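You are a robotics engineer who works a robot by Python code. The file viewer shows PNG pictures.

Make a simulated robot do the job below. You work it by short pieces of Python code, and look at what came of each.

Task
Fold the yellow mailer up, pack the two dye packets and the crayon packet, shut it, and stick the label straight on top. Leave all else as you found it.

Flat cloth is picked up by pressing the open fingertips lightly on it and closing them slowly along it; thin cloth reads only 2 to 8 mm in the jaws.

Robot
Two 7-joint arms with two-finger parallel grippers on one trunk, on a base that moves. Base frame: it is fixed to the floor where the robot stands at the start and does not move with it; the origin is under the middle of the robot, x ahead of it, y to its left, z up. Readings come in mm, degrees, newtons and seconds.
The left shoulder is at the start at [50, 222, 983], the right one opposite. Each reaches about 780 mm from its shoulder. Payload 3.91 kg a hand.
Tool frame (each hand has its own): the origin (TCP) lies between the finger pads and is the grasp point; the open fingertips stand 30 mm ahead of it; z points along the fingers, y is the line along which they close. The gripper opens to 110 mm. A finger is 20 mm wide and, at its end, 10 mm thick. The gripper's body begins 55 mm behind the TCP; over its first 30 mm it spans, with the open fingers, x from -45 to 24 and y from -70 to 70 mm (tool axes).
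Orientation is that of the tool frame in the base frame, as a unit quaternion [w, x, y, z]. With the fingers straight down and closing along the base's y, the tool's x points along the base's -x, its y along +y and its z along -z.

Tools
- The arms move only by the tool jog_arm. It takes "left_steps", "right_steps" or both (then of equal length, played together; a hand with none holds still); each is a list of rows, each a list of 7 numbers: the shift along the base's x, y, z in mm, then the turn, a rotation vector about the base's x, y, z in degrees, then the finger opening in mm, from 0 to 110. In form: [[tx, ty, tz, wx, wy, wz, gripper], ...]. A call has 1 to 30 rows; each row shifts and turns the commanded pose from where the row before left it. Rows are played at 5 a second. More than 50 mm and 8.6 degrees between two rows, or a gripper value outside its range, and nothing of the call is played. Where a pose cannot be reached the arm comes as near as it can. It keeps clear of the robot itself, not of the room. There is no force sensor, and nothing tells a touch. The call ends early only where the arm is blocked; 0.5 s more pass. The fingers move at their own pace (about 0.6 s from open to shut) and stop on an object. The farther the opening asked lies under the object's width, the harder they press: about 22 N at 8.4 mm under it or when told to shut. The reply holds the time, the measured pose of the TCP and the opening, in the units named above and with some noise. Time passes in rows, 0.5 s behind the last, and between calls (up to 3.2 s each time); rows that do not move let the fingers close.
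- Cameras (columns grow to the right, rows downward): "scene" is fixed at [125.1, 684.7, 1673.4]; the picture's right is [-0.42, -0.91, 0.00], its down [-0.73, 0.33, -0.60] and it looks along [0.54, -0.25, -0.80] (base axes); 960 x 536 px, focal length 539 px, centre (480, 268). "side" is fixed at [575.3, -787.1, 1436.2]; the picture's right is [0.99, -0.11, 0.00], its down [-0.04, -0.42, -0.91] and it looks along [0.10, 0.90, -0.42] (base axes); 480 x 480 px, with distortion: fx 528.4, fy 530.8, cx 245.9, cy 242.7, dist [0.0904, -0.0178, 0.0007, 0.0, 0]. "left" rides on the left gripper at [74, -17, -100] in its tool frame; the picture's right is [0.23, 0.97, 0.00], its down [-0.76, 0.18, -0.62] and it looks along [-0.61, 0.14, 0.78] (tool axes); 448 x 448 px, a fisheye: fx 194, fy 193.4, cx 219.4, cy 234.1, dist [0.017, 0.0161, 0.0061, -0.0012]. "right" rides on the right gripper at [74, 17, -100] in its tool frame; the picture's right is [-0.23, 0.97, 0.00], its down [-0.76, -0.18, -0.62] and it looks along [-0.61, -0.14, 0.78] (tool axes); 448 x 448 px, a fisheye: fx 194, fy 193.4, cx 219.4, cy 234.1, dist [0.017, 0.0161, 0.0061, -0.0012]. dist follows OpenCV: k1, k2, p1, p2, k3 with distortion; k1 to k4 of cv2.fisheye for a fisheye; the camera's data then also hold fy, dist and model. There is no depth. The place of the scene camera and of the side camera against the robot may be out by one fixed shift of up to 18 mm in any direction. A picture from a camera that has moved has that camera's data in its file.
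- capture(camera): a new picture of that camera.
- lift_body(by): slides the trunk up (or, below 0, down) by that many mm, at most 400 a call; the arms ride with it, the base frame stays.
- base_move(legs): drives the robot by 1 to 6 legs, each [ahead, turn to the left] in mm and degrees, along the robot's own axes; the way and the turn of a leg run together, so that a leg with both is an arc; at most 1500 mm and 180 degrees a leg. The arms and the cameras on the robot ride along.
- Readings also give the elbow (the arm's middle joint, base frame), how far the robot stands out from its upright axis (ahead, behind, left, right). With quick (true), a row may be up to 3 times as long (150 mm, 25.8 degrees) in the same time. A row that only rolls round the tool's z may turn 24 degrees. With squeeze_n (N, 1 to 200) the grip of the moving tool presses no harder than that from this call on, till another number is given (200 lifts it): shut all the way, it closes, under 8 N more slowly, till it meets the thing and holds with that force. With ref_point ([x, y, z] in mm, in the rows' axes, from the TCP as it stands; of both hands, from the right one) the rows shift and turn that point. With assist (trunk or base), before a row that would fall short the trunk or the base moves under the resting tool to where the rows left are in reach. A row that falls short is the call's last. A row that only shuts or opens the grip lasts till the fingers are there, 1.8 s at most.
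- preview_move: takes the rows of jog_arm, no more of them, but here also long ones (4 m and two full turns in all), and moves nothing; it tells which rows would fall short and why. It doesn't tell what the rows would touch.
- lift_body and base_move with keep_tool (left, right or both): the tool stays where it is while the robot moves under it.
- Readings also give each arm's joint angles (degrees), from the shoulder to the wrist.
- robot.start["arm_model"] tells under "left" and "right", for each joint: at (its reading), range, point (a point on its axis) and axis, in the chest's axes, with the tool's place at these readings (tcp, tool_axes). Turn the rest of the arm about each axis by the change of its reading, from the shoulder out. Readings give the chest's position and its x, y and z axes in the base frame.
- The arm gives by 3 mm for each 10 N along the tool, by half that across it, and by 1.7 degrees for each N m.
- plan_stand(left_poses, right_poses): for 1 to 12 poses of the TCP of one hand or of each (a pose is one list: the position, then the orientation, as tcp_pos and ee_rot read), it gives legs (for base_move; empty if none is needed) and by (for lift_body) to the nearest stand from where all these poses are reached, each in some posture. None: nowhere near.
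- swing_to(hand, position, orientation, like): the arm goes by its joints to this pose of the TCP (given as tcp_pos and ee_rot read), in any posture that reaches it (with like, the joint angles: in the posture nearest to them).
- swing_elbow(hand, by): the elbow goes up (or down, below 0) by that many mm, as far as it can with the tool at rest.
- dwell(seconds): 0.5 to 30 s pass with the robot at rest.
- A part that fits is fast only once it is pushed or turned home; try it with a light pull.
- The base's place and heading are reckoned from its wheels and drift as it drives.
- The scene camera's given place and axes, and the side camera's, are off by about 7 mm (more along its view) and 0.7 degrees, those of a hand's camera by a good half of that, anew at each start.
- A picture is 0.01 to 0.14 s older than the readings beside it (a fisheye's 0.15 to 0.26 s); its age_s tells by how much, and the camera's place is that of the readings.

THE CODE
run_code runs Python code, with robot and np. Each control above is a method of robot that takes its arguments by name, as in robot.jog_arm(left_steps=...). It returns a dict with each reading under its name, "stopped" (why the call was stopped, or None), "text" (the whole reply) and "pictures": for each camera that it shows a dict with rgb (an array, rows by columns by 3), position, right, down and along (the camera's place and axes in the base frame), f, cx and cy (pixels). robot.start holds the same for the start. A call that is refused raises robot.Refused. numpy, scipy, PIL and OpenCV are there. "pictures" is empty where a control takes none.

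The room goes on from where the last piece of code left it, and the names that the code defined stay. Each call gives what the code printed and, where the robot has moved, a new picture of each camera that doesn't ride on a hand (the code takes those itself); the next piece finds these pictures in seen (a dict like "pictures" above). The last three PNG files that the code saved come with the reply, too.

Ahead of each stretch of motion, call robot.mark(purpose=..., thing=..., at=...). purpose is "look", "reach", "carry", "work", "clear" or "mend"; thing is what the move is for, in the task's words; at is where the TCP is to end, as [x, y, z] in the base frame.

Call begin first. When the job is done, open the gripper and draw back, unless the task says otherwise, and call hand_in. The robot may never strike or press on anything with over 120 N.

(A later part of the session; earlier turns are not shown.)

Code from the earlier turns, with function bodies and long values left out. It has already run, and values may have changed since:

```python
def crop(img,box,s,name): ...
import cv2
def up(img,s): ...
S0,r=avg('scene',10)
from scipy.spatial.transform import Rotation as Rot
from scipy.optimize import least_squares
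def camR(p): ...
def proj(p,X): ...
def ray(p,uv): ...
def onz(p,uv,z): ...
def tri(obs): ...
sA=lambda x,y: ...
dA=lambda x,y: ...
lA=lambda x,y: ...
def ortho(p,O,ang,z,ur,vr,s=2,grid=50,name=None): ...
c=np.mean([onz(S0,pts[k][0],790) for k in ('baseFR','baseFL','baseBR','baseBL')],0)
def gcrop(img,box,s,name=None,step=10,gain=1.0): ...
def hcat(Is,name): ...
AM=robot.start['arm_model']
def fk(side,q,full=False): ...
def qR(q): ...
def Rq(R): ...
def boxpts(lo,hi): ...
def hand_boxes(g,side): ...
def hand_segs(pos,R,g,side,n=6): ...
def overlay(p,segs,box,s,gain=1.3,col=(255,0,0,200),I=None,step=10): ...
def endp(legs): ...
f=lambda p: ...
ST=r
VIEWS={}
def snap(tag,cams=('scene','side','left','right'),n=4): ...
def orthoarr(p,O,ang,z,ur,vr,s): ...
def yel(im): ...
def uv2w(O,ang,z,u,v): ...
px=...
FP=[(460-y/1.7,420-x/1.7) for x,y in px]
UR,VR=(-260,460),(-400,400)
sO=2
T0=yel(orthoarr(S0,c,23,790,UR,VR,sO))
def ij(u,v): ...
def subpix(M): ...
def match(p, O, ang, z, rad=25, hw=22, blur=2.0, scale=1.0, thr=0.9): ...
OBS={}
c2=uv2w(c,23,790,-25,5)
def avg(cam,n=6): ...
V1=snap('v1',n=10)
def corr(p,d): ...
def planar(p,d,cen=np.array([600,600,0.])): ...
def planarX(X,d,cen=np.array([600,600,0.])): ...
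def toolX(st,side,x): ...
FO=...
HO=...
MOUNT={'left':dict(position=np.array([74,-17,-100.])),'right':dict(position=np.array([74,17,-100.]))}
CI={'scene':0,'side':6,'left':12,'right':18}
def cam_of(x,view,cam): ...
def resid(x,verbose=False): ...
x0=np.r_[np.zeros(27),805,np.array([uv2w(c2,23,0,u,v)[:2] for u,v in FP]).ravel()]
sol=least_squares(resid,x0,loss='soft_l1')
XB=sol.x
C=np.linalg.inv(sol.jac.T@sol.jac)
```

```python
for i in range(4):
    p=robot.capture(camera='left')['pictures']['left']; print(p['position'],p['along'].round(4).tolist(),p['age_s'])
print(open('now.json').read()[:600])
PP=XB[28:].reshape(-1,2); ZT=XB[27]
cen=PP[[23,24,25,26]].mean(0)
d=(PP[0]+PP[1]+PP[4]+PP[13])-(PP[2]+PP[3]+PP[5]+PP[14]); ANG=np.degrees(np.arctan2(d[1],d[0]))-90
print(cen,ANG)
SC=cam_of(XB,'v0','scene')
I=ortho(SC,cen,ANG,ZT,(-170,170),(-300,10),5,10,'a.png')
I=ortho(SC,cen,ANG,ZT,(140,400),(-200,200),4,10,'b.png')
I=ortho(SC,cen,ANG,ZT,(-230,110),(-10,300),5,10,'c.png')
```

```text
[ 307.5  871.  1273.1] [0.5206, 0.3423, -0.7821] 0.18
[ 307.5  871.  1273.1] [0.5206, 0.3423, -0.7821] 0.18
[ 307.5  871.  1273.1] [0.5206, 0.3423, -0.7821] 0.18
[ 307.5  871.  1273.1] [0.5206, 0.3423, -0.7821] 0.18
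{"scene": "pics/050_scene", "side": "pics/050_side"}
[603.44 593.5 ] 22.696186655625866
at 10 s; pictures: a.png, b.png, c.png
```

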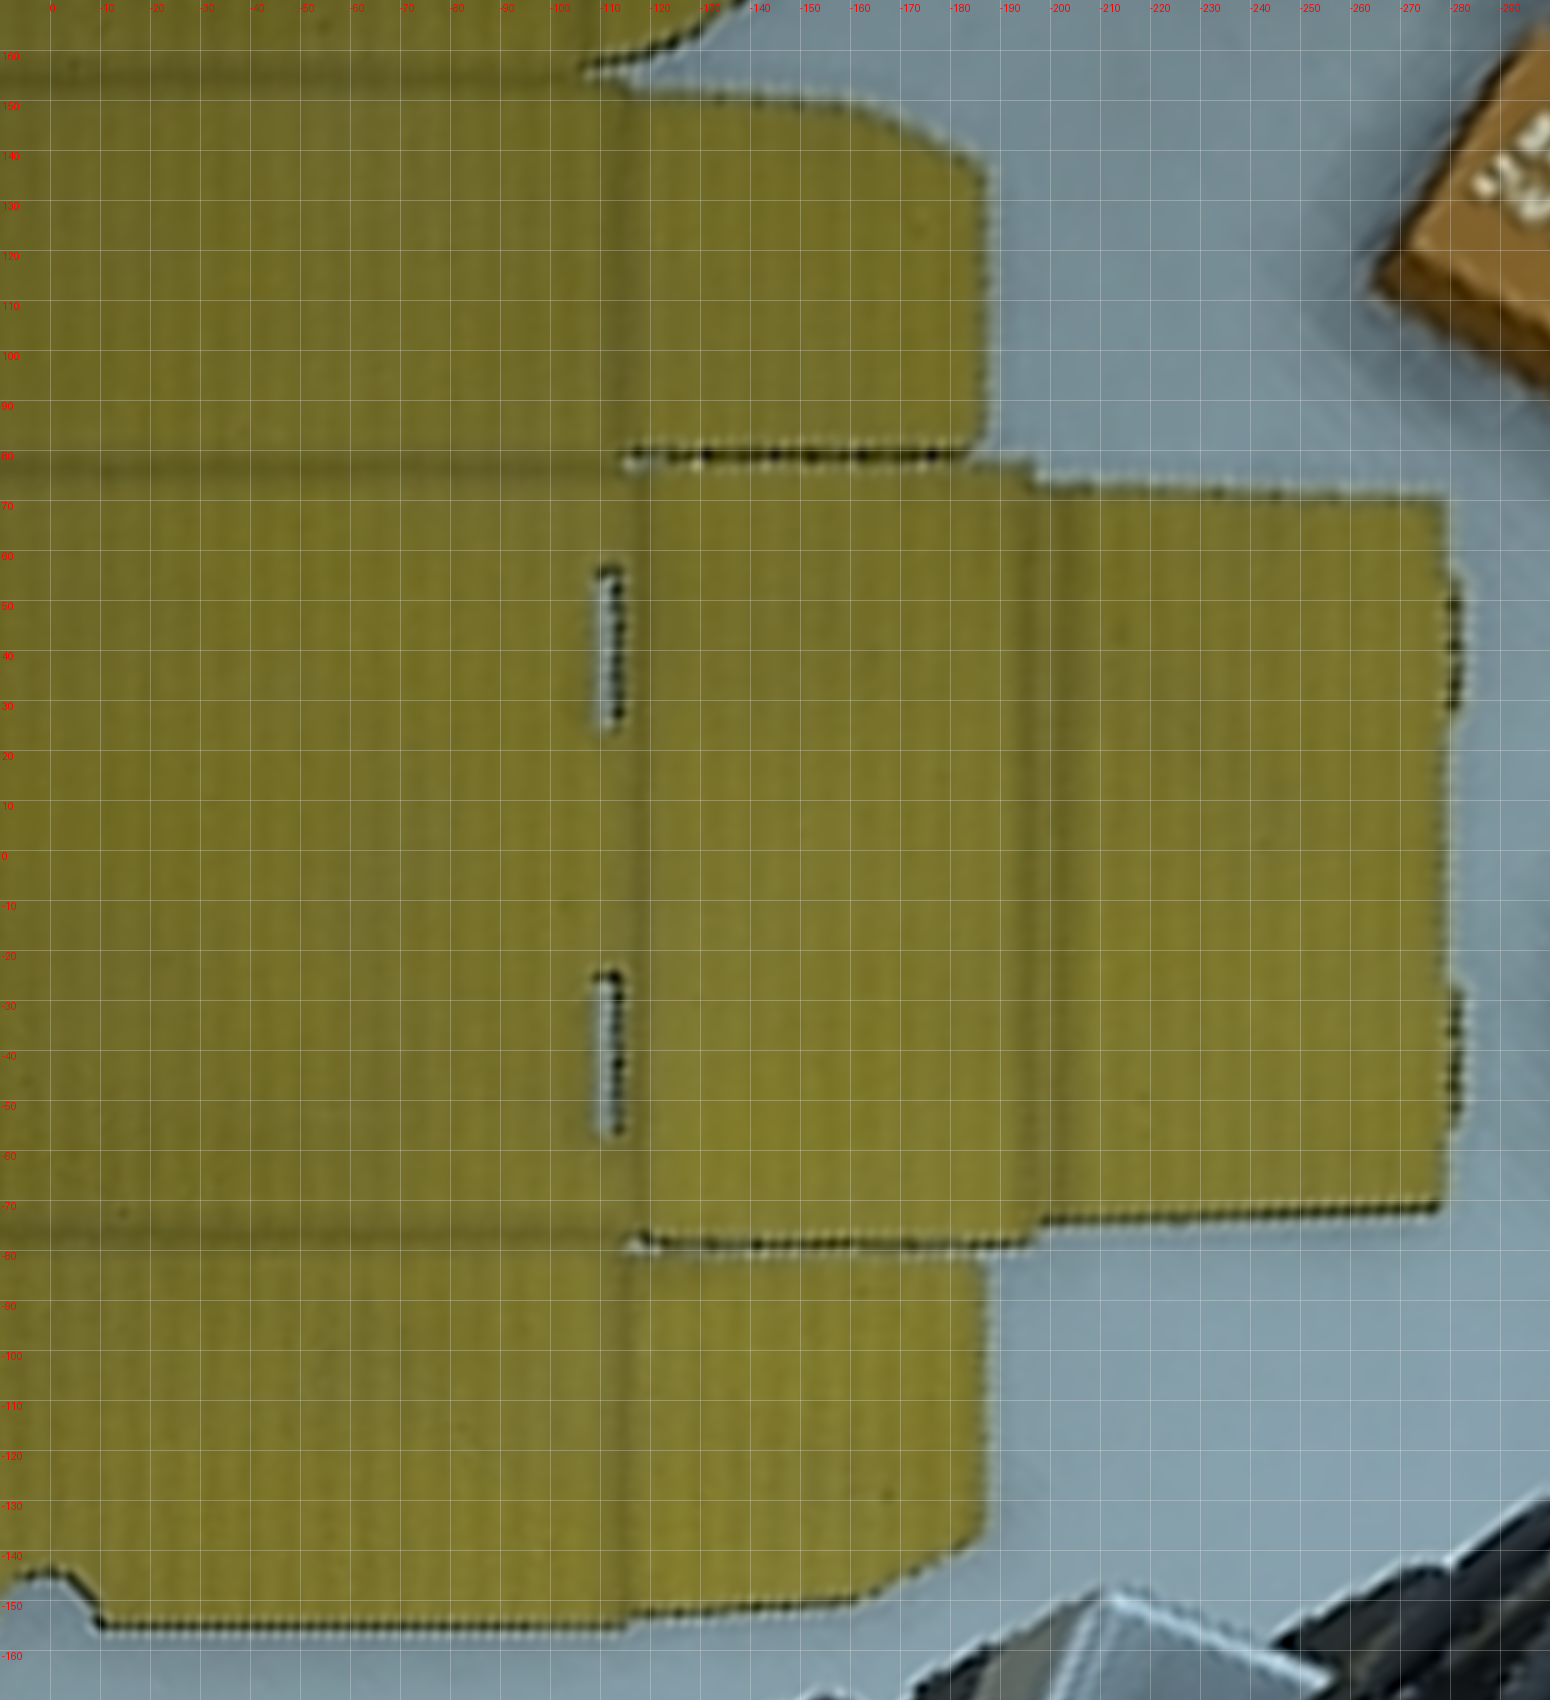

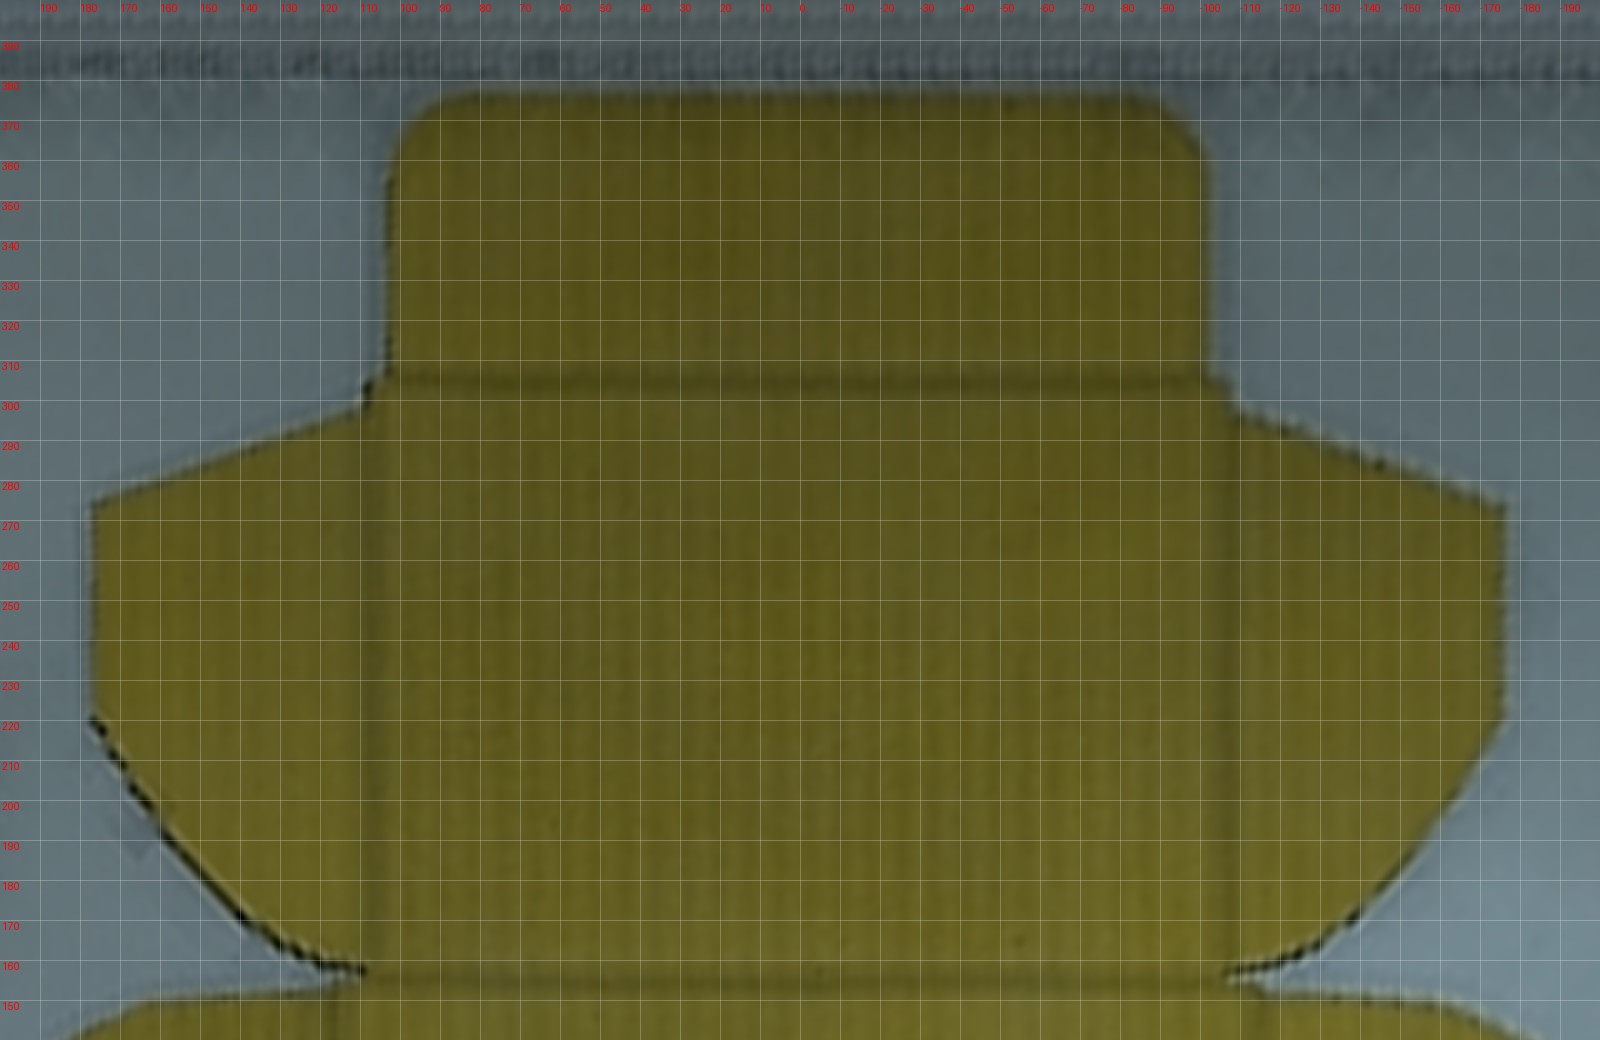

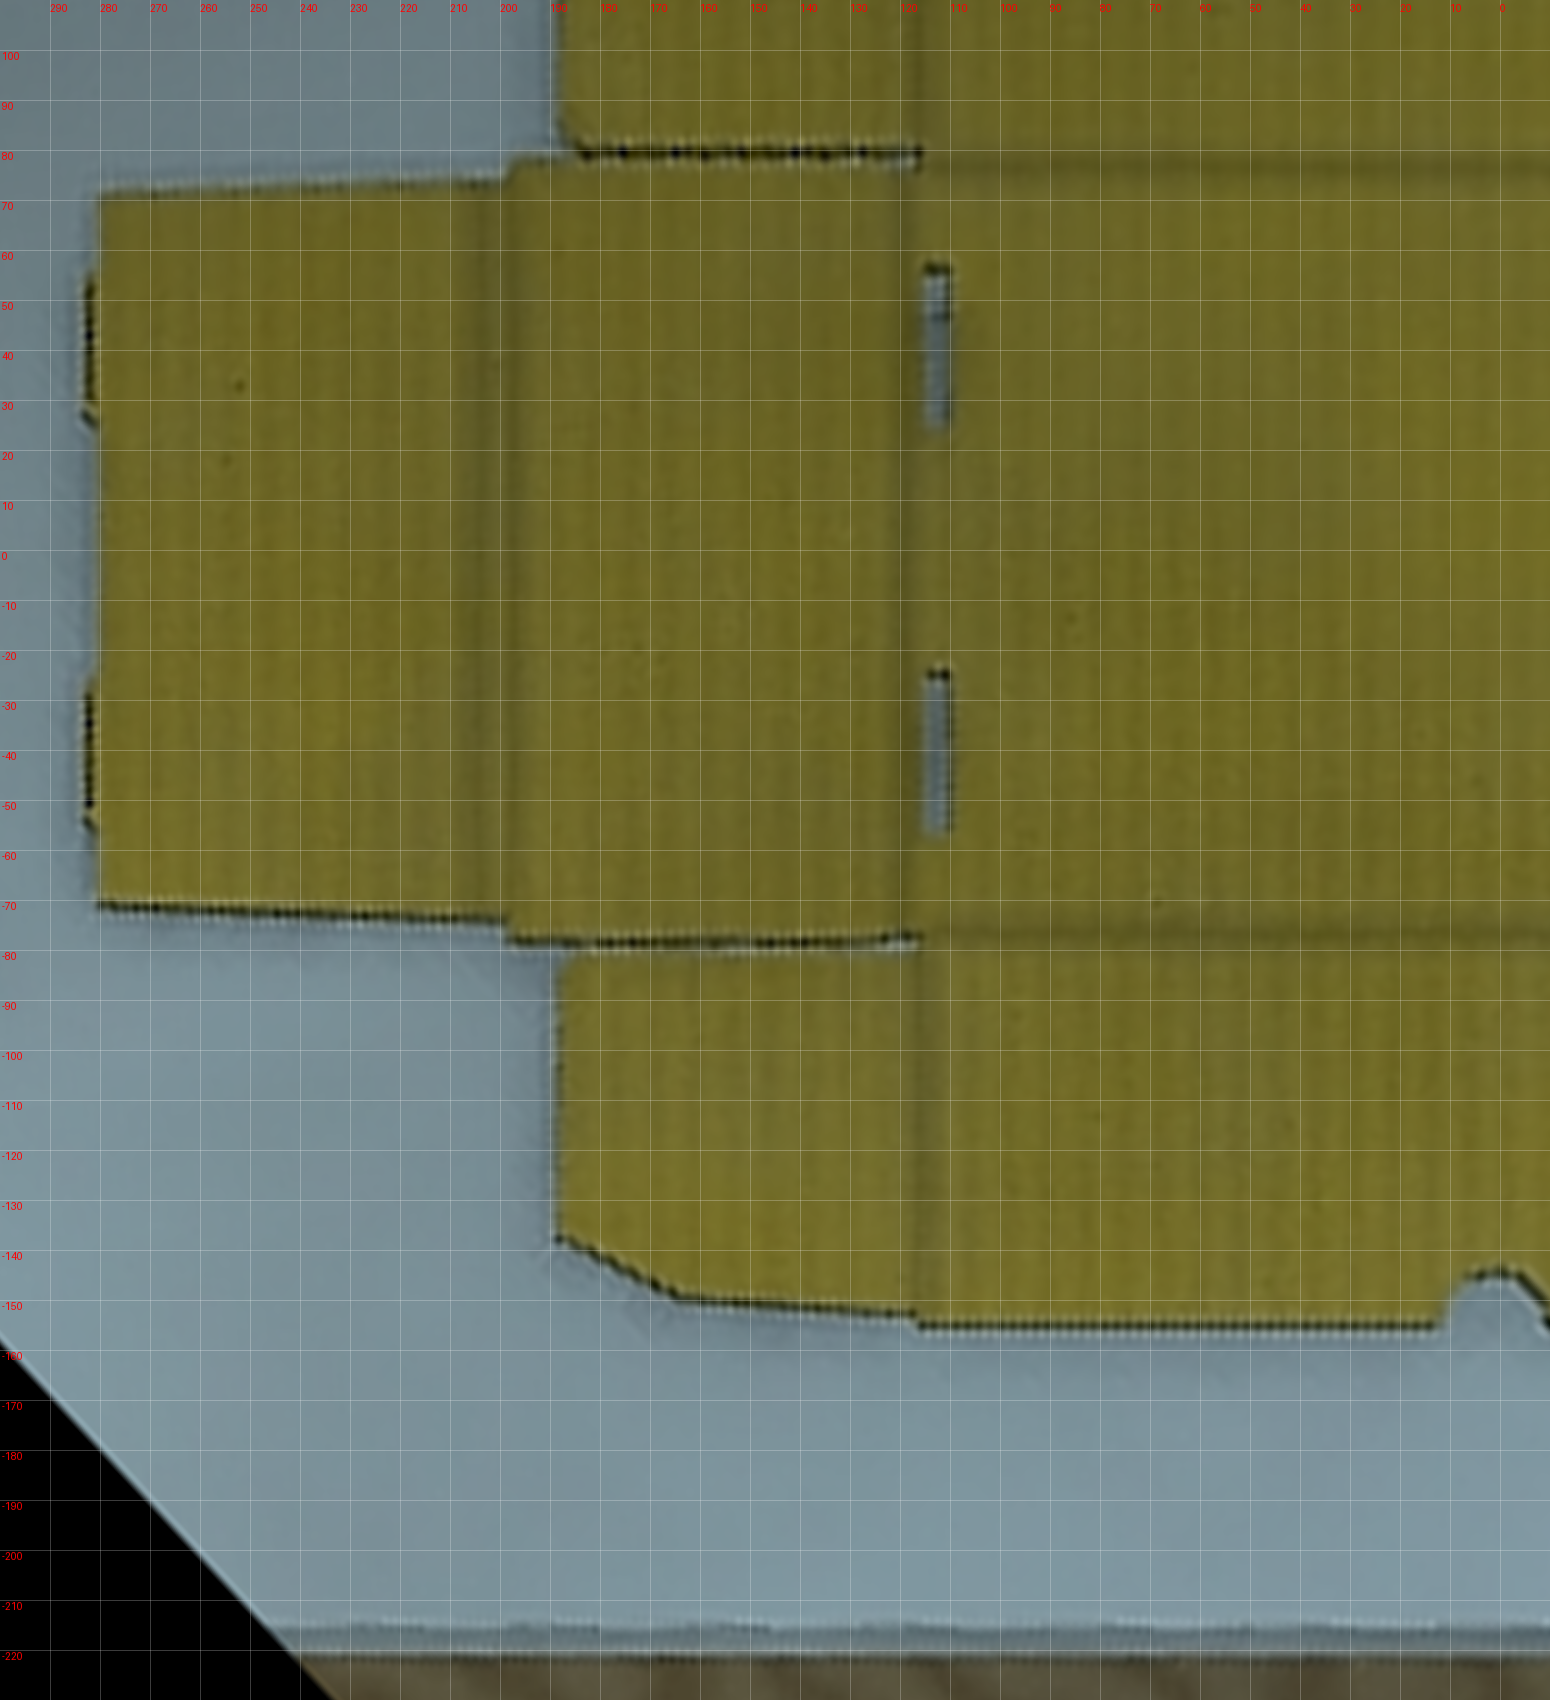

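```python
lib=r'''
# ---------- table frame (u away from robot, v left, w up; origin: blank's floor centre at the start, on the table)
TANG=22.7
_a=np.radians(TANG); RT=np.array([[np.cos(_a),-np.sin(_a),0],[np.sin(_a),np.cos(_a),0],[0,0,1]])
OT=np.array([603.05,594.4,796.2])
def W(p): return np.array(p,float)@RT.T+OT
def Tt(X): return (np.array(X,float)-OT)@RT
def rx(a): return Rot.from_euler('x',a,degrees=True).as_matrix()
def ry(a): return Rot.from_euler('y',a,degrees=True).as_matrix()
def rz(a): return Rot.from_euler('z',a,degrees=True).as_matrix()
DOWN=np.diag([-1.,1,-1])
def ori(yaw=0,fwd=0,left=0):
    # tool down, yawed, then leaned so that the fingers point forward (+u) / left (+v)
    return rx(left)@ry(-fwd)@rz(yaw)@DOWN
def tip(p,R,off=(0,0,30)):  # TCP for a tool point at p
    return np.array(p,float)-R@np.array(off,float)
def meas(side,st=None):
    st=st or ST
    return Tt(st[side+'_tcp_pos']),RT.T@qR(st[side+'_ee_rot']),st[side+'_gripper_width']
# ---------- blank model
A_,B_,H_=76.3,118.5,78.
def mir(P): return [(u,-v) for u,v in P]
_ear=[(79.5,115.8),(152,115.8),(149,163),(136.5,188),(84,188),(79.5,183)]
POLY={'base':[(-A_,-B_),(A_,-B_),(A_,B_),(-A_,B_)],
'front':[(-A_,-115.8),(-A_,115.8),(-154.3,115.8),(-154.3,11),(-146,6),(-144,0),(-146,-6),(-154.3,-11),(-154.3,-115.8)],
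'back':[(A_,-115.8),(154.3,-115.8),(154.3,115.8),(A_,115.8)],
'lid':[(154.3,-108),(304.3,-108),(304.3,108),(154.3,108)],
'tuck':[(304.3,-102),(358,-102),(370,-96),(376,-85),(376,85),(370,96),(358,102),(304.3,102)],
'eBL':_ear,'eFL':[(-u,v) for u,v in _ear],
'oL':[(-77.5,B_),(77.5,B_),(77.5,196.5),(-77.5,196.5)],
'bL':[(-73.5,196.5),(73.5,196.5),(73.5,202.5),(-73.5,202.5)],
'iL':[(-73.5,202.5),(73.5,202.5),(70.5,279.3),(54,279.3),(53,281.5),(28,281.5),(27,279.3),(-27,279.3),(-28,281.5),(-53,281.5),(-54,279.3),(-70.5,279.3)],
'dL':[(157.5,108),(298,108),(274,176.5),(221,176.5),(190,157),(171,140),(162,126)]}
for k in ('eBL','eFL','oL','bL','iL','dL'): POLY[k[:-1]+'R']=mir(POLY[k])
HINGE={'front':('base',(-A_,0),(0,1,0)),'back':('base',(A_,0),(0,-1,0)),'lid':('back',(154.3,0),(0,-1,0)),'tuck':('lid',(304.3,0),(0,-1,0))}
for s,sg_ in (('L',1),('R',-1)):
    ax=(sg_,0,0)
    HINGE.update({'eB'+s:('back',(0,sg_*115.8),ax),'eF'+s:('front',(0,sg_*115.8),ax),'o'+s:('base',(0,sg_*B_),ax),'b'+s:('o'+s,(0,sg_*196.5),ax),'i'+s:('b'+s,(0,sg_*202.5),ax),'d'+s:('lid',(0,sg_*108),ax)})
def frames(S):
    F={'base':(rz(S.get('yaw',0))@ry(S.get('pitch',0))@rx(S.get('roll',0)),np.array([S.get('u',0),S.get('v',0),0.75+S.get('w',0)]))}
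    for k,(par,p,ax) in HINGE.items():
        R,t=F[par]; Ri=Rot.from_rotvec(np.radians(S.get(k,0))*np.array(ax,float)).as_matrix(); p=np.array([p[0],p[1],0.])
        F[k]=(R@Ri,R@(p-Ri@p)+t)
    return F
def ppt(S,k,u,v,n=0):
    R,t=frames(S)[k]; return R@np.array([u,v,n],float)+t
def panels(S):
    F=frames(S); return {k:np.c_[np.array(P),np.zeros(len(P))]@F[k][0].T+F[k][1] for k,P in POLY.items()}
def box_segs(S,keys=None):
    out=[]
    for k,P in panels(S).items():
        if keys and k not in keys: continue
        P=W(P); out+=[(P[i],P[(i+1)%len(P)]) for i in range(len(P))]
    return out
from matplotlib.path import Path as _MP
'''
try:
    import matplotlib; print('mpl ok')
except Exception as e:
    print(e); lib=lib.replace('from matplotlib.path import Path as _MP','')
exec(lib)
lib2=r'''
def _samp(P,step=5):
    P=np.array(P,np.float32); out=[]
    for i in range(len(P)):
        a,b=P[i],P[(i+1)%len(P)]; n=int(np.linalg.norm(b-a)/2.5)+1; out+=list(np.linspace(a,b,n,endpoint=False))
    for u in np.arange(P[:,0].min(),P[:,0].max(),step):
        for v in np.arange(P[:,1].min(),P[:,1].max(),step):
            if cv2.pointPolygonTest(P,(float(u),float(v)),False)>0: out.append((u,v))
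    out=np.array(out,float); return np.c_[out,np.zeros(len(out))]
SAMP={k:_samp(P) for k,P in POLY.items()}
def parts(g,side):
    h=g/2; cy=-19 if side=='left' else 19
    return {'tip+':((-10,h,10),(10,h+10,30)),'tip-':((-10,-h-10,10),(10,-h,30)),'fin+':((-11.5,h,-55),(11.5,h+16,10)),'fin-':((-11.5,-h-16,-55),(11.5,-h,10)),
     'body':((-24,-58,-102),(24,58,-55)),'side':((-45,-30,-106),(-24,30,-58)),'flange':((-38,-38,-150),(38,38,-102)),'wrist':((-45,-45,-232),(45,45,-150)),'cam':((30,cy-18,-130),(102,cy+18,-88))}
def sdbox(Pl,lo,hi):
    lo=np.array(lo,float);hi=np.array(hi,float); q=np.abs(Pl-(lo+hi)/2)-(hi-lo)/2
    return np.linalg.norm(np.maximum(q,0),axis=1)+np.minimum(q.max(1),0)
def surf(lo,hi,n=6):
    g=[np.linspace(lo[i],hi[i],n) for i in range(3)]
    P=np.array(np.meshgrid(*g,indexing='ij')).reshape(3,-1).T
    m=np.zeros(len(P),bool)
    for i in range(3): m|=(P[:,i]==lo[i])|(P[:,i]==hi[i])
    return P[m]
def clear_box(pose,side,S,thr=4):
    p,R,g=pose; F=frames(S); out={}
    for k in SAMP:
        Pl=(SAMP[k]@F[k][0].T+F[k][1]-p)@R
        for n,(lo,hi) in parts(g,side).items():
            d=sdbox(Pl,lo,hi).min()-0.75
            if d<thr: out[n+'/'+k]=round(float(d),1)
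    for n,(lo,hi) in parts(g,side).items():
        X=boxpts(lo,hi)@R.T+p
        if X[:,2].min()<thr and X[:,0].max()>-216: out[n+'/table']=round(float(X[:,2].min()),1)
    return out
def clear_hh(pl,pr):
    best=(1e9,None)
    for a,(lo,hi) in parts(pl[2],'left').items():
        X=(surf(lo,hi)@pl[1].T+pl[0]-pr[0])@pr[1]
        for b,(l2,h2) in parts(pr[2],'right').items():
            d=sdbox(X,l2,h2).min()
            if d<best[0]: best=(round(float(d),1),a+'/'+b)
    return best
# ---------- arm
def chest(st=None):
    st=st or ST; return np.array(st['chest position']),np.array(st['chest axes']).T
def ik(side,pose,q0,ew=None,it=60,dz=0):
    c0,Rc=chest(); c0=c0+[0,0,dz]; Xd=Rc.T@(W(pose[0])-c0); Rd=Rc.T@RT@pose[1]
    rg=np.array(AM[side]['range']); q0=np.clip(np.array(q0,float),rg[:,0]+.1,rg[:,1]-.1)
    def f(q):
        X,T,Ps,As=fk(side,q,True)
        e=[X-Xd,np.degrees(Rot.from_matrix(T@Rd.T).as_rotvec())*3,(q-q0)*0.003]
        if ew is not None: e.append([(Ps[3][2]-ew)*0.02])
        return np.concatenate(e)
    s=least_squares(f,q0,bounds=(rg[:,0],rg[:,1]),max_nfev=it)
    X,T,Ps,As=fk(side,s.x,True)
    return s.x,round(float(np.linalg.norm(s.fun[:6])),1),Tt(Rc@Ps[3]+c0)
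'''
exec(lib2)
np.set_printoptions(precision=1)
print('robot',Tt(ST['chest position']))
for s in ('left','right'): print(s,meas(s)[0])
qL=ST['left_joint angles']; qR_=ST['right_joint angles']
tests={'hold':(tip((10,-30,0),ori()),ori()),'sidewall':(tip((0,-270,0),ori()),ori()),'ear yaw90':(tip((-80,-160,30),ori(90)),ori(90)),'earback':(tip((100,-180,0),ori()),ori()),'tilt in':(tip((0,-100,60),ori(0,0,40)),ori(0,0,40)),'tilt out':(tip((0,-100,20),ori(0,0,-30)),ori(0,0,-30))}
for k,t in tests.items():
    print(k)
    for q0 in (qR_,[30,60,-20,80,80,-80,0]):
        for ew in (-120,0): print('   ',*ik('right',t,q0,ew))
```

```text
No module named 'matplotlib'
robot [-482.5  -14.7  335.8]
left [-91.3 381.3 378.3]
right [-142.2    5.   401.3]
hold
    [  65.3    4.7  -73.2   66.6 -118.3   92.6 -124.9] 0.0 [-169.4 -256.2  216.4]
    [  91.7    2.2 -117.7   66.6  -76.6   65.5 -121.4] 0.0 [-144.  -245.3  335.2]
    [ 65.    4.6 -72.7  66.6  61.2 -92.9  54.9] 0.0 [-169.9 -255.6  215.3]
    [  91.5    2.2 -117.4   66.6  103.1  -65.7   58.7] 0.0 [-144.  -245.7  334.3]
sidewall
    [  57.9   40.1  -63.2   85.2 -114.3   92.4 -143.7] 0.0 [-242.9 -426.   216.3]
    [  91.9   40.5 -115.3   85.2  -86.3   66.1 -138.9] 0.0 [-212.  -428.5  335.3]
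    [ 57.6  40.  -62.8  85.2  65.4 -92.6  36.2] 0.0 [-243.1 -425.5  215.3]
    [  91.7   40.6 -114.9   85.2   93.5  -66.4   41.1] 0.0 [-212.2 -428.8  334.3]
ear yaw90
    [ 120.4   15.6 -147.   117.6  -96.7   36.8 -172. ] 40.4 [-187.1 -319.3  467.7]
    [ 120.4   15.5 -147.   117.6  -96.7   36.8 -172. ] 40.4 [-187.1 -319.3  467.8]
    [ 60.   35.5 -69.7 107.   67.4 -98.4 -27.1] 0.0 [-226.6 -406.2  215.5]
    [  91.2   36.1 -108.   107.    85.7  -73.2  -21.1] 0.0 [-197.6 -409.6  334.7]
earback
    [  64.1    8.4  -50.6   44.3 -132.6   93.2 -157.1] 0.0 [-171.2 -278.9  217.7]
    [  92.2    7.9 -131.2   44.3  -56.7   64.5 -154.7] 0.0 [-146.5 -278.   333.9]
    [ 63.7   8.  -49.   44.2  45.9 -93.6  22.5] 0.0 [-171.8 -277.   215.9]
    [  91.8    8.2 -130.1   44.2  122.1  -64.9   25.5] 0.0 [-146.6 -279.   332.5]
tilt in
    [  59.1   37.   -63.9   86.2  -82.9   69.1 -144.7] 0.0 [-231.8 -413.   215.8]
    [  91.6   37.7 -112.9   86.2  -47.2   44.9 -158. ] 0.0 [-203.  -417.1  334.8]
    [ 58.9  36.9 -63.6  86.2  96.9 -69.3  35.3] 0.0 [-231.9 -412.7  215.1]
    [  91.4   37.8 -112.6   86.2  132.5  -45.1   22.2] 0.0 [-203.1 -417.2  334. ]
tilt out
    [  66.2   -1.2  -77.1   62.  -134.1  115.  -125.8] 0.0 [-167.6 -224.9  220.2]
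    [  92.    -5.6 -121.9   62.   -86.1   89.7 -116.4] 0.0 [-145.8 -205.7  335.3]
    [  66.2   -1.3  -77.1   61.9   45.9 -115.    54.2] 0.0 [-167.6 -224.7  220.1]
    [  91.7   -5.5 -121.5   61.9   93.4  -90.    63.6] 0.0 [-145.7 -206.2  334.3]
at 10 s; pictures: none, as the robot has not moved
```

```python
lib3=r'''
from scipy.spatial.transform import Slerp
CMD={}
def sync(side):
    p,R,g=meas(side); CMD[side]=(p,R,CMD[side][2] if side in CMD else 110)
def rows_of(side,poses,start=None):
    p0,R0,g0=start or CMD[side]; rows=[]
    for p,R,g in poses:
        d=RT@(np.array(p)-p0); w=RT@np.degrees(Rot.from_matrix(R@R0.T).as_rotvec())
        rows.append([float(x) for x in (*d,*w,g)]); p0,R0=np.array(p),R
    return rows
def line(a,b,n,ease=False):
    sl=Slerp([0,1],Rot.from_matrix([a[1],b[1]])); out=[]
    for t in np.arange(1,n+1)/n:
        if ease: t=t*t*(3-2*t)
        out.append((np.array(a[0])*(1-t)+np.array(b[0])*t,sl(t).as_matrix(),a[2]*(1-t)+b[2]*t))
    return out
def flow(keys,n=None,v=40,wv=7.5,rnd=25,ease=True):
    # smooth path through/near key poses; corners rounded by about rnd mm
    D=[]; 
    for a,b in zip(keys[:-1],keys[1:]):
        L=max(np.linalg.norm(np.array(b[0])-a[0]),np.degrees(Rot.from_matrix(b[1]@a[1].T).magnitude())*v/wv,1); D+=line(a,b,max(1,int(L)))
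    D=[keys[0]]+D; P=np.array([d[0] for d in D],float); Q=Rot.from_matrix([d[1] for d in D]).as_quat(); G=np.array([d[2] for d in D],float)
    for i in range(1,len(Q)):
        if Q[i]@Q[i-1]<0: Q[i]*=-1
    Z=np.c_[P,Q,G]; N=len(Z); cs=np.vstack([np.zeros(8),np.cumsum(Z,0)]); Zs=Z.copy()
    for i in range(N):
        k=int(min(rnd,i,N-1-i)); Zs[i]=(cs[i+k+1]-cs[i-k])/(2*k+1)
    if n is None: n=int(np.ceil(N/v+(1.2 if ease else 0)))
    wts=np.ones(n)
    if ease and n>=3: wts[0]=0.55; wts[-1]=0.35
    if ease and n>=6: wts[-2]=0.75; wts[0]=0.6
    T=np.cumsum(wts)/wts.sum()*(N-1); out=[]
    for t in T:
        i=min(int(t),N-2); z=Zs[i]+(Zs[i+1]-Zs[i])*(t-i); out.append((z[:3],Rot.from_quat(z[3:7]).as_matrix(),float(np.clip(z[7],0,110))))
    return out
def pad(left,right):
    n=max(len(left or []),len(right or []))
    if left: left=list(left)+[left[-1]]*(n-len(left))
    if right: right=list(right)+[right[-1]]*(n-len(right))
    return left,right,n
def show(sides=('left','right')):
    for s in sides:
        p,R,g=meas(s); c_=CMD[s]
        print(s,'tcp',p.round(1),'err',(p-c_[0]).round(1),'rot err',np.degrees(Rot.from_matrix(R@c_[1].T).as_rotvec()).round(1),'g',g,'q',[round(x) for x in ST[s+'_joint angles']],'elb',Tt(ST[s+'_elbow']).round(0))
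def go(left=None,right=None,quiet=False,**kw):
    global ST
    left,right,n=pad(left,right); k=int(np.ceil(n/30)); m=int(np.ceil(n/k))
    for i in range(0,n,m):
        a={}
        if left: a['left_steps']=rows_of('left',left[i:i+m])
        if right: a['right_steps']=rows_of('right',right[i:i+m])
        ST=robot.jog_arm(**a,**kw)
        if left: CMD['left']=left[i:i+m][-1]
        if right: CMD['right']=right[i:i+m][-1]
        LOG.append((ST['t'],dict(CMD),{s:meas(s) for s in ('left','right')}))
        ex=[l for l in ST['text'].split('\n') if not any(l.startswith(x) for x in ('t:','left_','right_','trunk travel','robot x','stands out','chest '))]
        if ex and not quiet: print(ex)
        if ST['stopped']:
            print('STOPPED',ST['stopped']); show(); return False
    if not quiet: print('t',ST['t'],'chest',Tt(ST['chest position']).round(0)); show()
    return True
def prev(left=None,right=None):
    left,right,n=pad(left,right)
    if n>30:
        idx=np.unique(np.linspace(0,n-1,30).round().astype(int)); left=left and [left[i] for i in idx]; right=right and [right[i] for i in idx]
    a={}
    if left: a['left_steps']=rows_of('left',left)
    if right: a['right_steps']=rows_of('right',right)
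    print(robot.preview_move(**a)['text'])
def chk(left=None,right=None,S=None,thr=4,every=1):
    left,right,n=pad(left,right)
    for s,P in (('left',left),('right',right)):
        if P:
            r=np.array(rows_of(s,P)); print(s,n,'rows; max step',np.linalg.norm(r[:,:3],axis=1).max().round(1),np.linalg.norm(r[:,3:6],axis=1).max().round(1))
    for i in list(range(0,n,every)):
        pl=left[i] if left else CMD['left']; pr=right[i] if right else CMD['right']
        Si=S[min(i,len(S)-1)] if isinstance(S,list) else S
        print(i,clear_hh(pl,pr),('L',clear_box(pl,'left',Si,thr)) if left and Si is not None else '',('R',clear_box(pr,'right',Si,thr)) if right and Si is not None else '')
def mark(purpose,thing,pose):
    robot.mark(purpose=purpose,thing=thing,at=[round(float(x),1) for x in W(pose[0])])
def cal(p): 
    cam=p['cam']; q=corr(p,XB[CI[cam]:CI[cam]+6])
    return planar(q,XB[24:27]) if cam in ('scene','side') else q
'''
exec(lib3); LOG=[]
sync('left'); sync('right')
hov=(tip((10,-30,150),ori()),ori(),110)
mark('reach','yellow mailer',(tip((10,-30,1.5),ori()),))
try:
    ST=robot.swing_to(hand='right',position=[float(x) for x in W(hov[0])],orientation=Rq(RT@hov[1]),like=[85,10,-85,70,85,-95,55])
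    print(ST['text']); CMD['right']=hov; show()
except robot.Refused as e: print('refused',e)
```

```text
t: 15.6
left_tcp_pos: [372.0, 910.8, 1174.7]
left_ee_rot: [0.0, -0.175, 0.984, -0.001]
left_gripper_width: 110.1
left_joint angles: [-9.8, 124.0, 24.3, 90.6, 124.1, -100.2, 14.0]
left_elbow: [95.1, 863.0, 1300.7]
right_tcp_pos: [623.1, 570.7, 977.1]
right_ee_rot: [0.002, -0.195, 0.981, 0.001]
right_gripper_width: 110.1
right_joint angles: [90.0, 7.7, -83.6, 71.5, 87.8, -95.9, 61.3]
right_elbow: [572.7, 287.7, 1137.6]
trunk travel left (down, up): [-375.0, 108.0]
robot x, y, heading: [162.0, 396.6, 20.1]
stands out: [539.0, 293.0, 533.0, 306.0]
chest position: [162.0, 394.9, 1133.9]
chest axes: [[0.9385, 0.3454, 0.0], [-0.3454, 0.9385, 0.0001], [0.0001, -0.0001, 1.0]]
left tcp [-91.1 381.1 378.5] err [ 0.2 -0.2  0.2] rot err [0. 0. 0.] g 110.1 q [-10, 124, 24, 91, 124, -100, 14] elb [-365.  444.  504.]
right tcp [  9.4 -29.6 180.9] err [-0.6  0.4  0.9] rot err [ 0.1 -0.2 -0.2] g 110.1 q [90, 8, -84, 72, 88, -96, 61] elb [-146. -271.  341.]
at 16 s; pictures: scene, side
```

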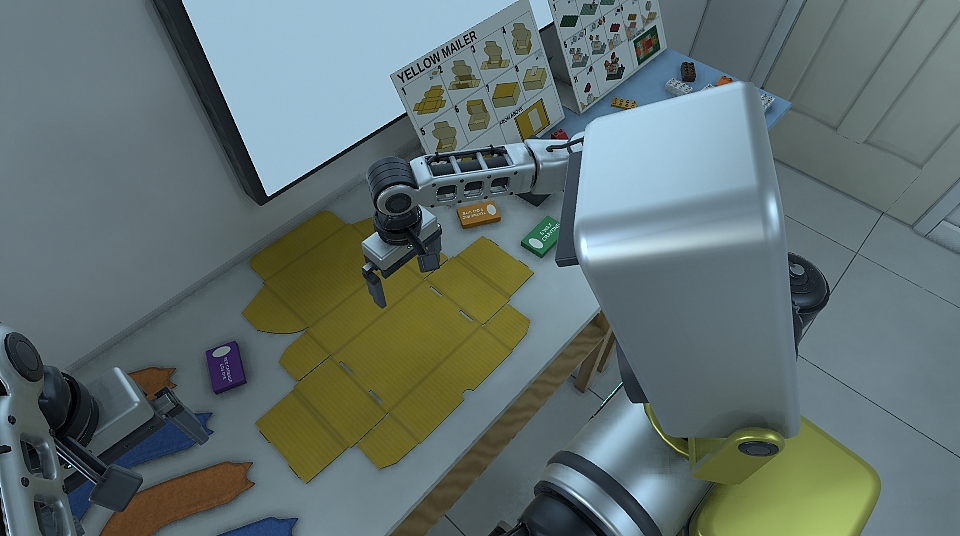

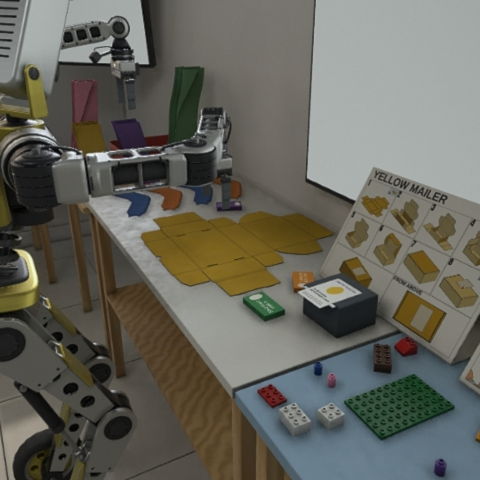

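```python
S={}
def view(V,S,cams=('scene','side','left','right'),hands=True,keys=None,model=True,zoom=None):
    Is=[]
    for c_ in cams:
        p=cal(V[c_]); sg=box_segs(S,keys) if model else []
        if c_=='scene': box,s=(230,130,570,500),2.7
        elif c_=='side': box,s=(120,110,350,320),4.2
        else: box,s=(0,0,448,320),2.2
        if zoom and c_ in zoom: box,s=zoom[c_]
        I=overlay(p,sg,box,s,gain=1.45,step=20,col=(255,0,0,150))
        if hands and c_ in('scene','side'):
            for sd in ('left','right'):
                st=V['st']; overlay(p,hand_segs(st[sd+'_tcp_pos'],qR(st[sd+'_ee_rot']),st[sd+'_gripper_width'],sd,2),box,s,I=I,col=(0,255,255,200))
        Is.append(I)
    return Is
def look(tag,S,model=True,keys=None,zoom=None):
    V=snap(tag); Is=view(V,S,model=model,keys=keys,zoom=zoom); hcat(Is[:2],'a.png'); hcat(Is[2:],'b.png'); return V
V2=look('v2',S)
def edgepose(E,tilt,g=110,yaw=-90):
    R=ori(yaw,tilt); return (tip(E,R,(0,-g/2,30)),R,g)
Lh=edgepose((-161,90,12),2)
Lp=flow([CMD['left'],edgepose((-161,110,110),2),Lh],v=45,rnd=50)
Rp=flow([CMD['right'],(tip((10,-30,8),ori()),ori(),110)],n=8)
chk(Lp,Rp,S,every=3); prev(Lp,Rp)
```

```text
left 16 rows; max step 39.1 7.1
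right 16 rows; max step 21.2 0.0
0 (286.4, 'fin-/wrist') ('L', {}) ('R', {})
3 (234.7, 'fin-/wrist') ('L', {}) ('R', {})
6 (180.3, 'side/wrist') ('L', {}) ('R', {})
9 (124.6, 'side/wrist') ('L', {}) ('R', {})
12 (60.6, 'wrist/wrist') ('L', {}) ('R', {})
15 (38.0, 'side/cam') ('L', {}) ('R', {})
left hand would fall short: row 14, 15, 16 (row 14: joint 1, 2 at its end (1 is at the shoulder); short by 4.0 mm and 0.0 degrees; another posture of the arm reaches the last pose; with assist the robot looks for a place from which the rows are in reach)
at 16 s; pictures: scene, side, a.png, b.png
```

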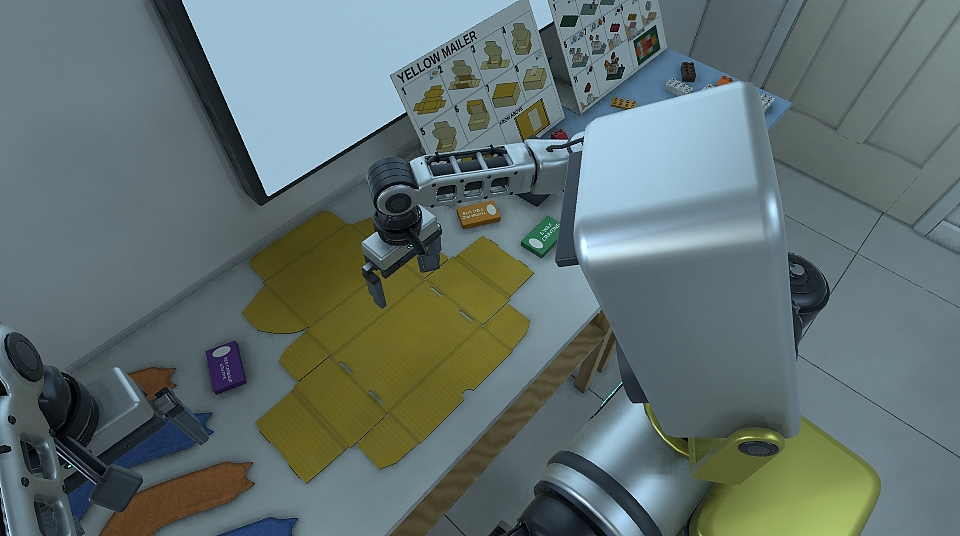

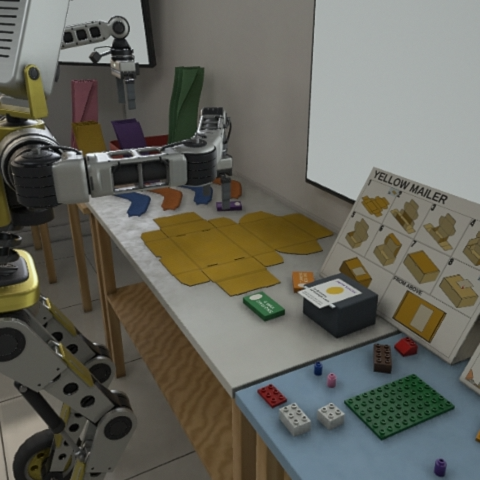

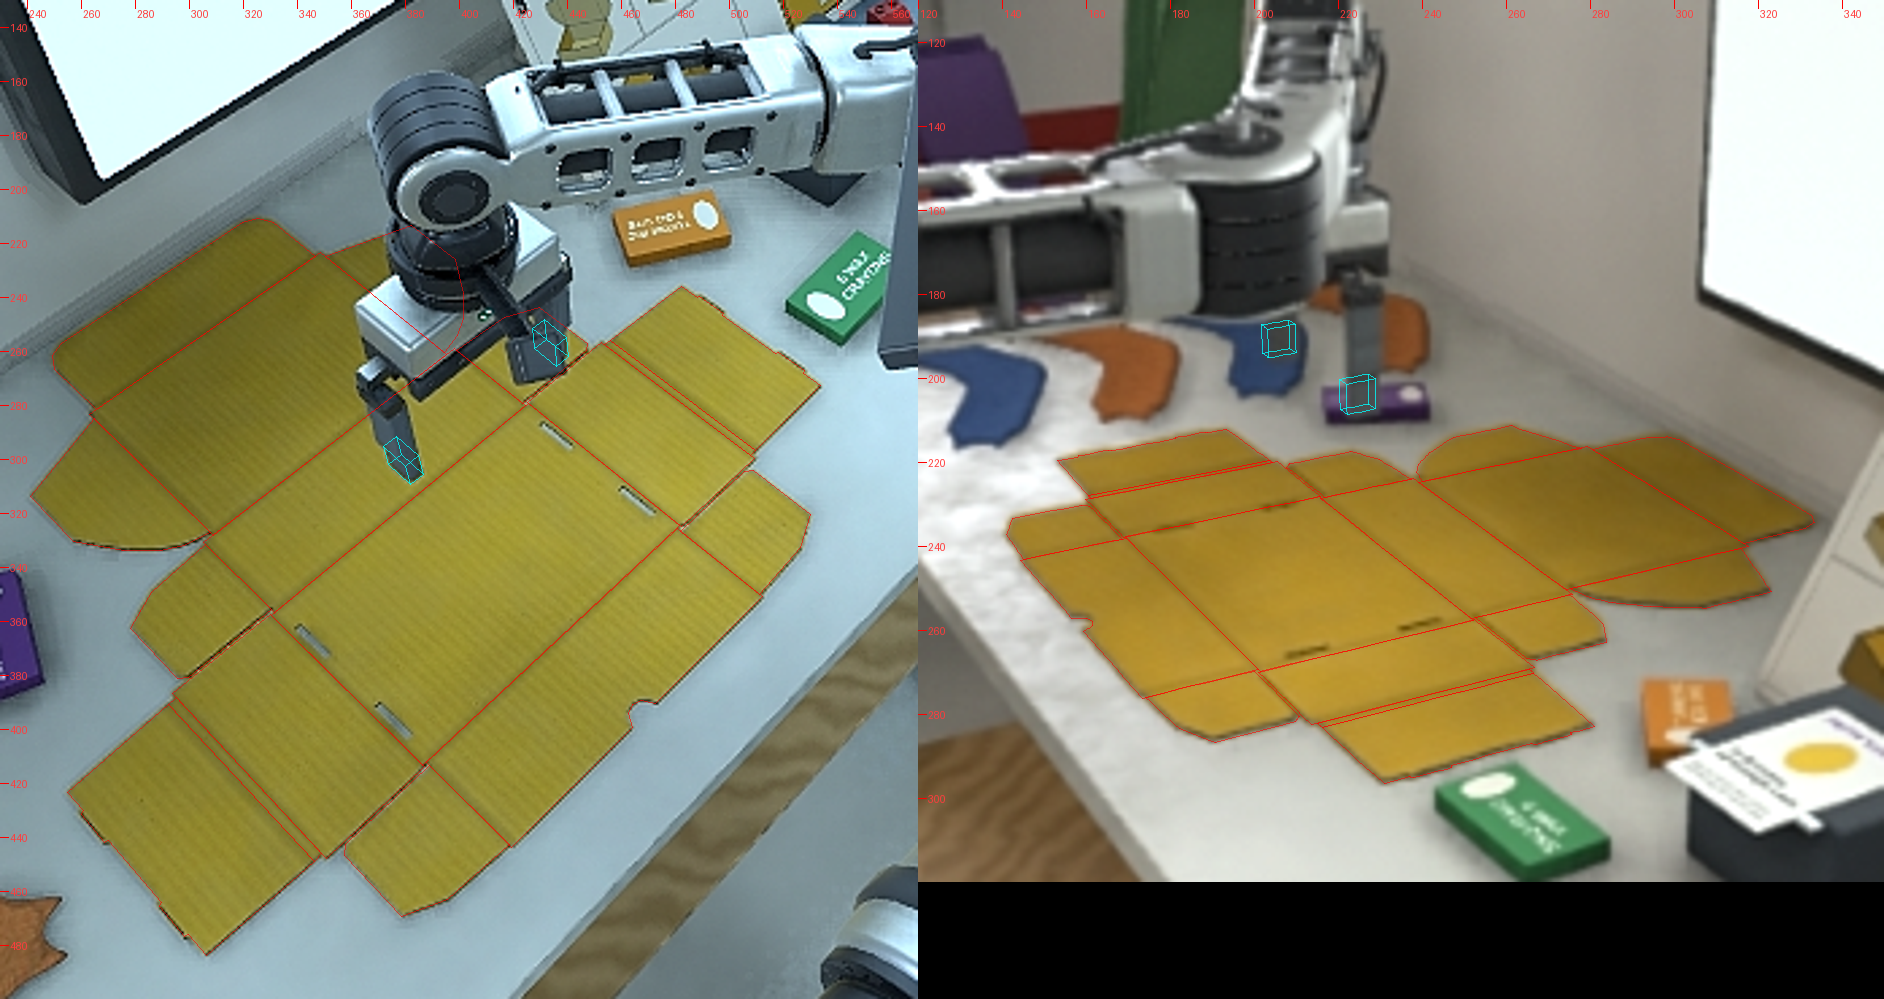

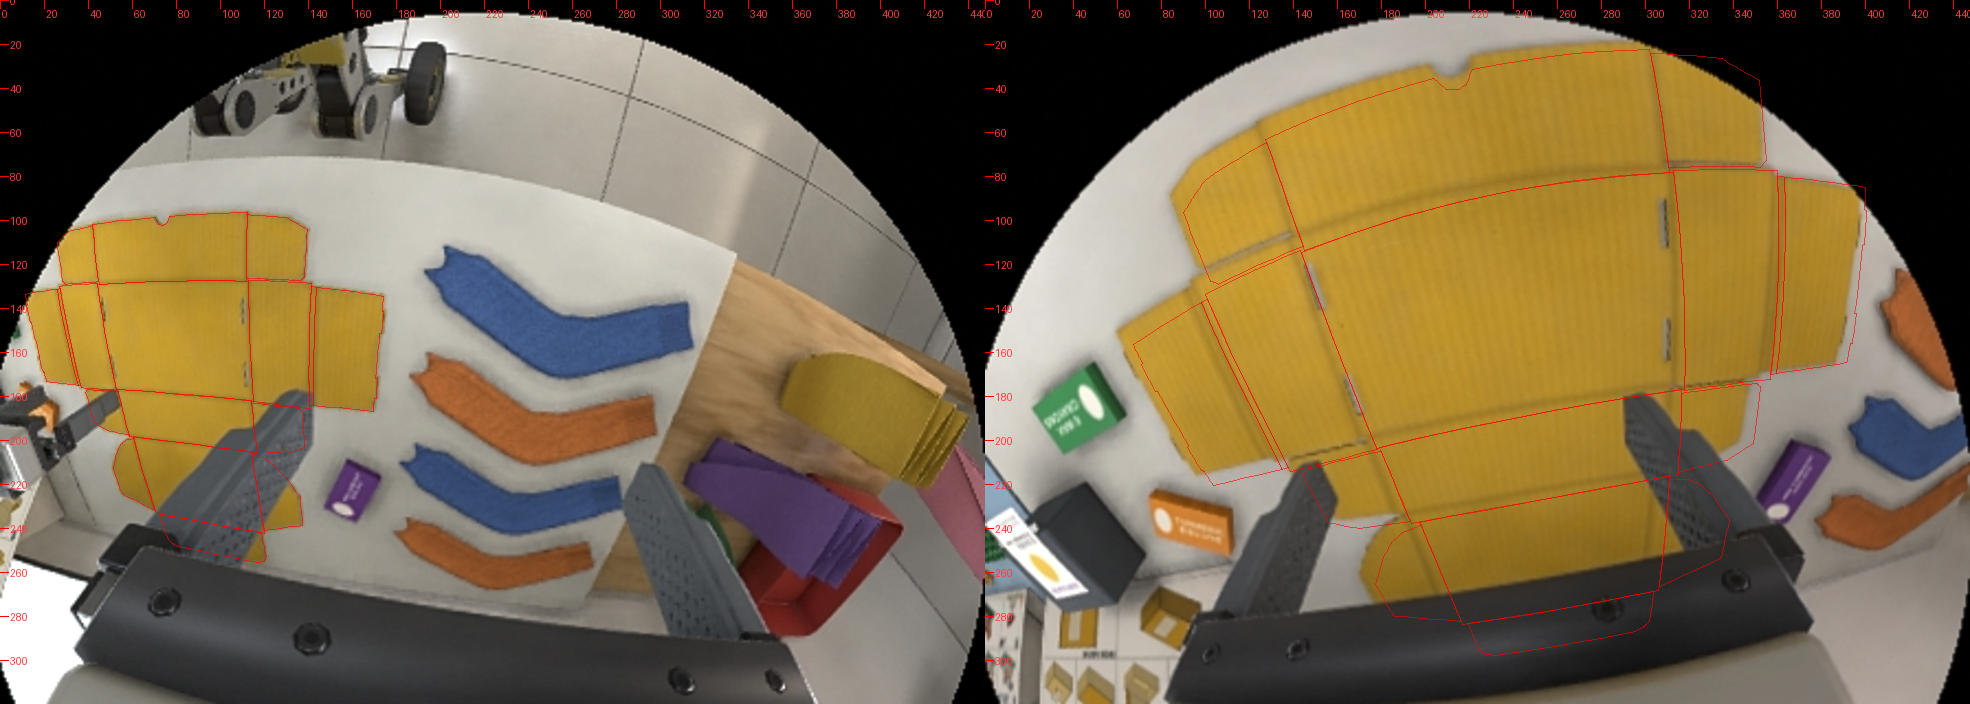

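```python
def rel(V,s):
    p=V[s]; R=qR(V['st'][s+'_ee_rot']); return (R.T@(p['position']-np.array(V['st'][s+'_tcp_pos']))).round(2).tolist(),[(R.T@p[k]).round(3).tolist() for k in ('right','down','along')],p['age_s']
for v in ('v0','v1','v2'):
    for s in ('left','right'): print(v,s,rel(VIEWS[v],s))
V2b=snap('v2b',('right',)); print(rel(V2b,'right'), np.abs(V2b['right']['rgb'].astype(float)-V2['right']['rgb']).mean())
ob=match(cal(V2['right']),c2,23,797.7,rad=22,thr=0.955)
print({k:(round(float(v[1]),1),round(float(v[2]),1),round(float(v[3]),2)) for k,v in ob.items()})
ks=list(ob); p=cal(V2['right'])
f=lambda d:(proj(corr(p,d),np.c_[PP[ks],np.full(len(ks),ZT)])-np.array([ob[k][0] for k in ks])).ravel()
s_=least_squares(f,np.zeros(6),loss='soft_l1',f_scale=0.4); print(s_.x,np.abs(s_.fun).round(1)); print(Tt(corr(p,s_.x)['position'])-Tt(p['position']))
```

```text
v0 left ([73.8, -16.2, -99.25], [[0.227, 0.974, 0.001], [-0.761, 0.178, -0.624], [-0.608, 0.141, 0.781]], 0.171)
v0 right ([73.5, 17.9, -101.1], [[-0.226, 0.974, -0.001], [-0.761, -0.178, -0.624], [-0.608, -0.141, 0.782]], 0.258)
v1 left ([74.05, -15.51, -98.54], [[0.227, 0.974, -0.003], [-0.762, 0.176, -0.624], [-0.607, 0.143, 0.782]], 0.18)
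v1 right ([73.8, 18.96, -100.0], [[-0.228, 0.974, -0.0], [-0.761, -0.178, -0.623], [-0.607, -0.142, 0.782]], 0.234)
v2 left ([74.09, -15.61, -98.44], [[0.226, 0.974, -0.003], [-0.762, 0.175, -0.624], [-0.607, 0.144, 0.782]], 0.172)
v2 right ([72.61, 16.38, -98.79], [[-0.229, 0.974, -0.0], [-0.762, -0.179, -0.622], [-0.606, -0.142, 0.783]], 0.259)
([72.61, 16.38, -98.79], [[-0.229, 0.974, -0.0], [-0.762, -0.179, -0.622], [-0.606, -0.142, 0.783]], 0.259) 1.0448903194090136
{0: (0.9, -11.1, 0.98), 1: (-5.6, -18.1, 1.0), 2: (-14.5, -9.6, 1.0), 3: (-16.2, -8.9, 1.0), 4: (14.0, -5.4, 0.99), 5: (-13.4, -6.1, 1.0), 6: (-7.0, -2.4, 1.0), 7: (-0.6, -6.9, 0.99), 8: (-12.5, -6.5, 0.99), 9: (-7.3, -15.7, 1.0), 10: (-0.9, 19.9, 0.96), 11: (-11.9, -16.6, 1.0), 16: (-18.5, -9.5, 1.0), 22: (-16.4, -9.2, 1.0), 23: (-4.3, -7.6, 0.98), 24: (-10.3, -5.9, 0.99), 25: (-7.0, -10.9, 0.98), 26: (-11.8, -7.3, 0.99)}
[-2.6 -1.5  0.9  1.4 -2.2  0.5] [ 0.   0.3  0.6  0.3  0.2  0.4  0.3  0.2  0.5 10.   0.1  0.1  0.1  0.1  0.2  0.5  0.   0.1  0.3  0.  16.   2.3  0.6  0.7  0.3  0.5  0.5  0.5  0.3  0.   0.1  0.   0.2
  0.2  0.4  0.3]
[-1.2 -2.4 -1.7]
at 16 s; pictures: none, as the robot has not moved
```

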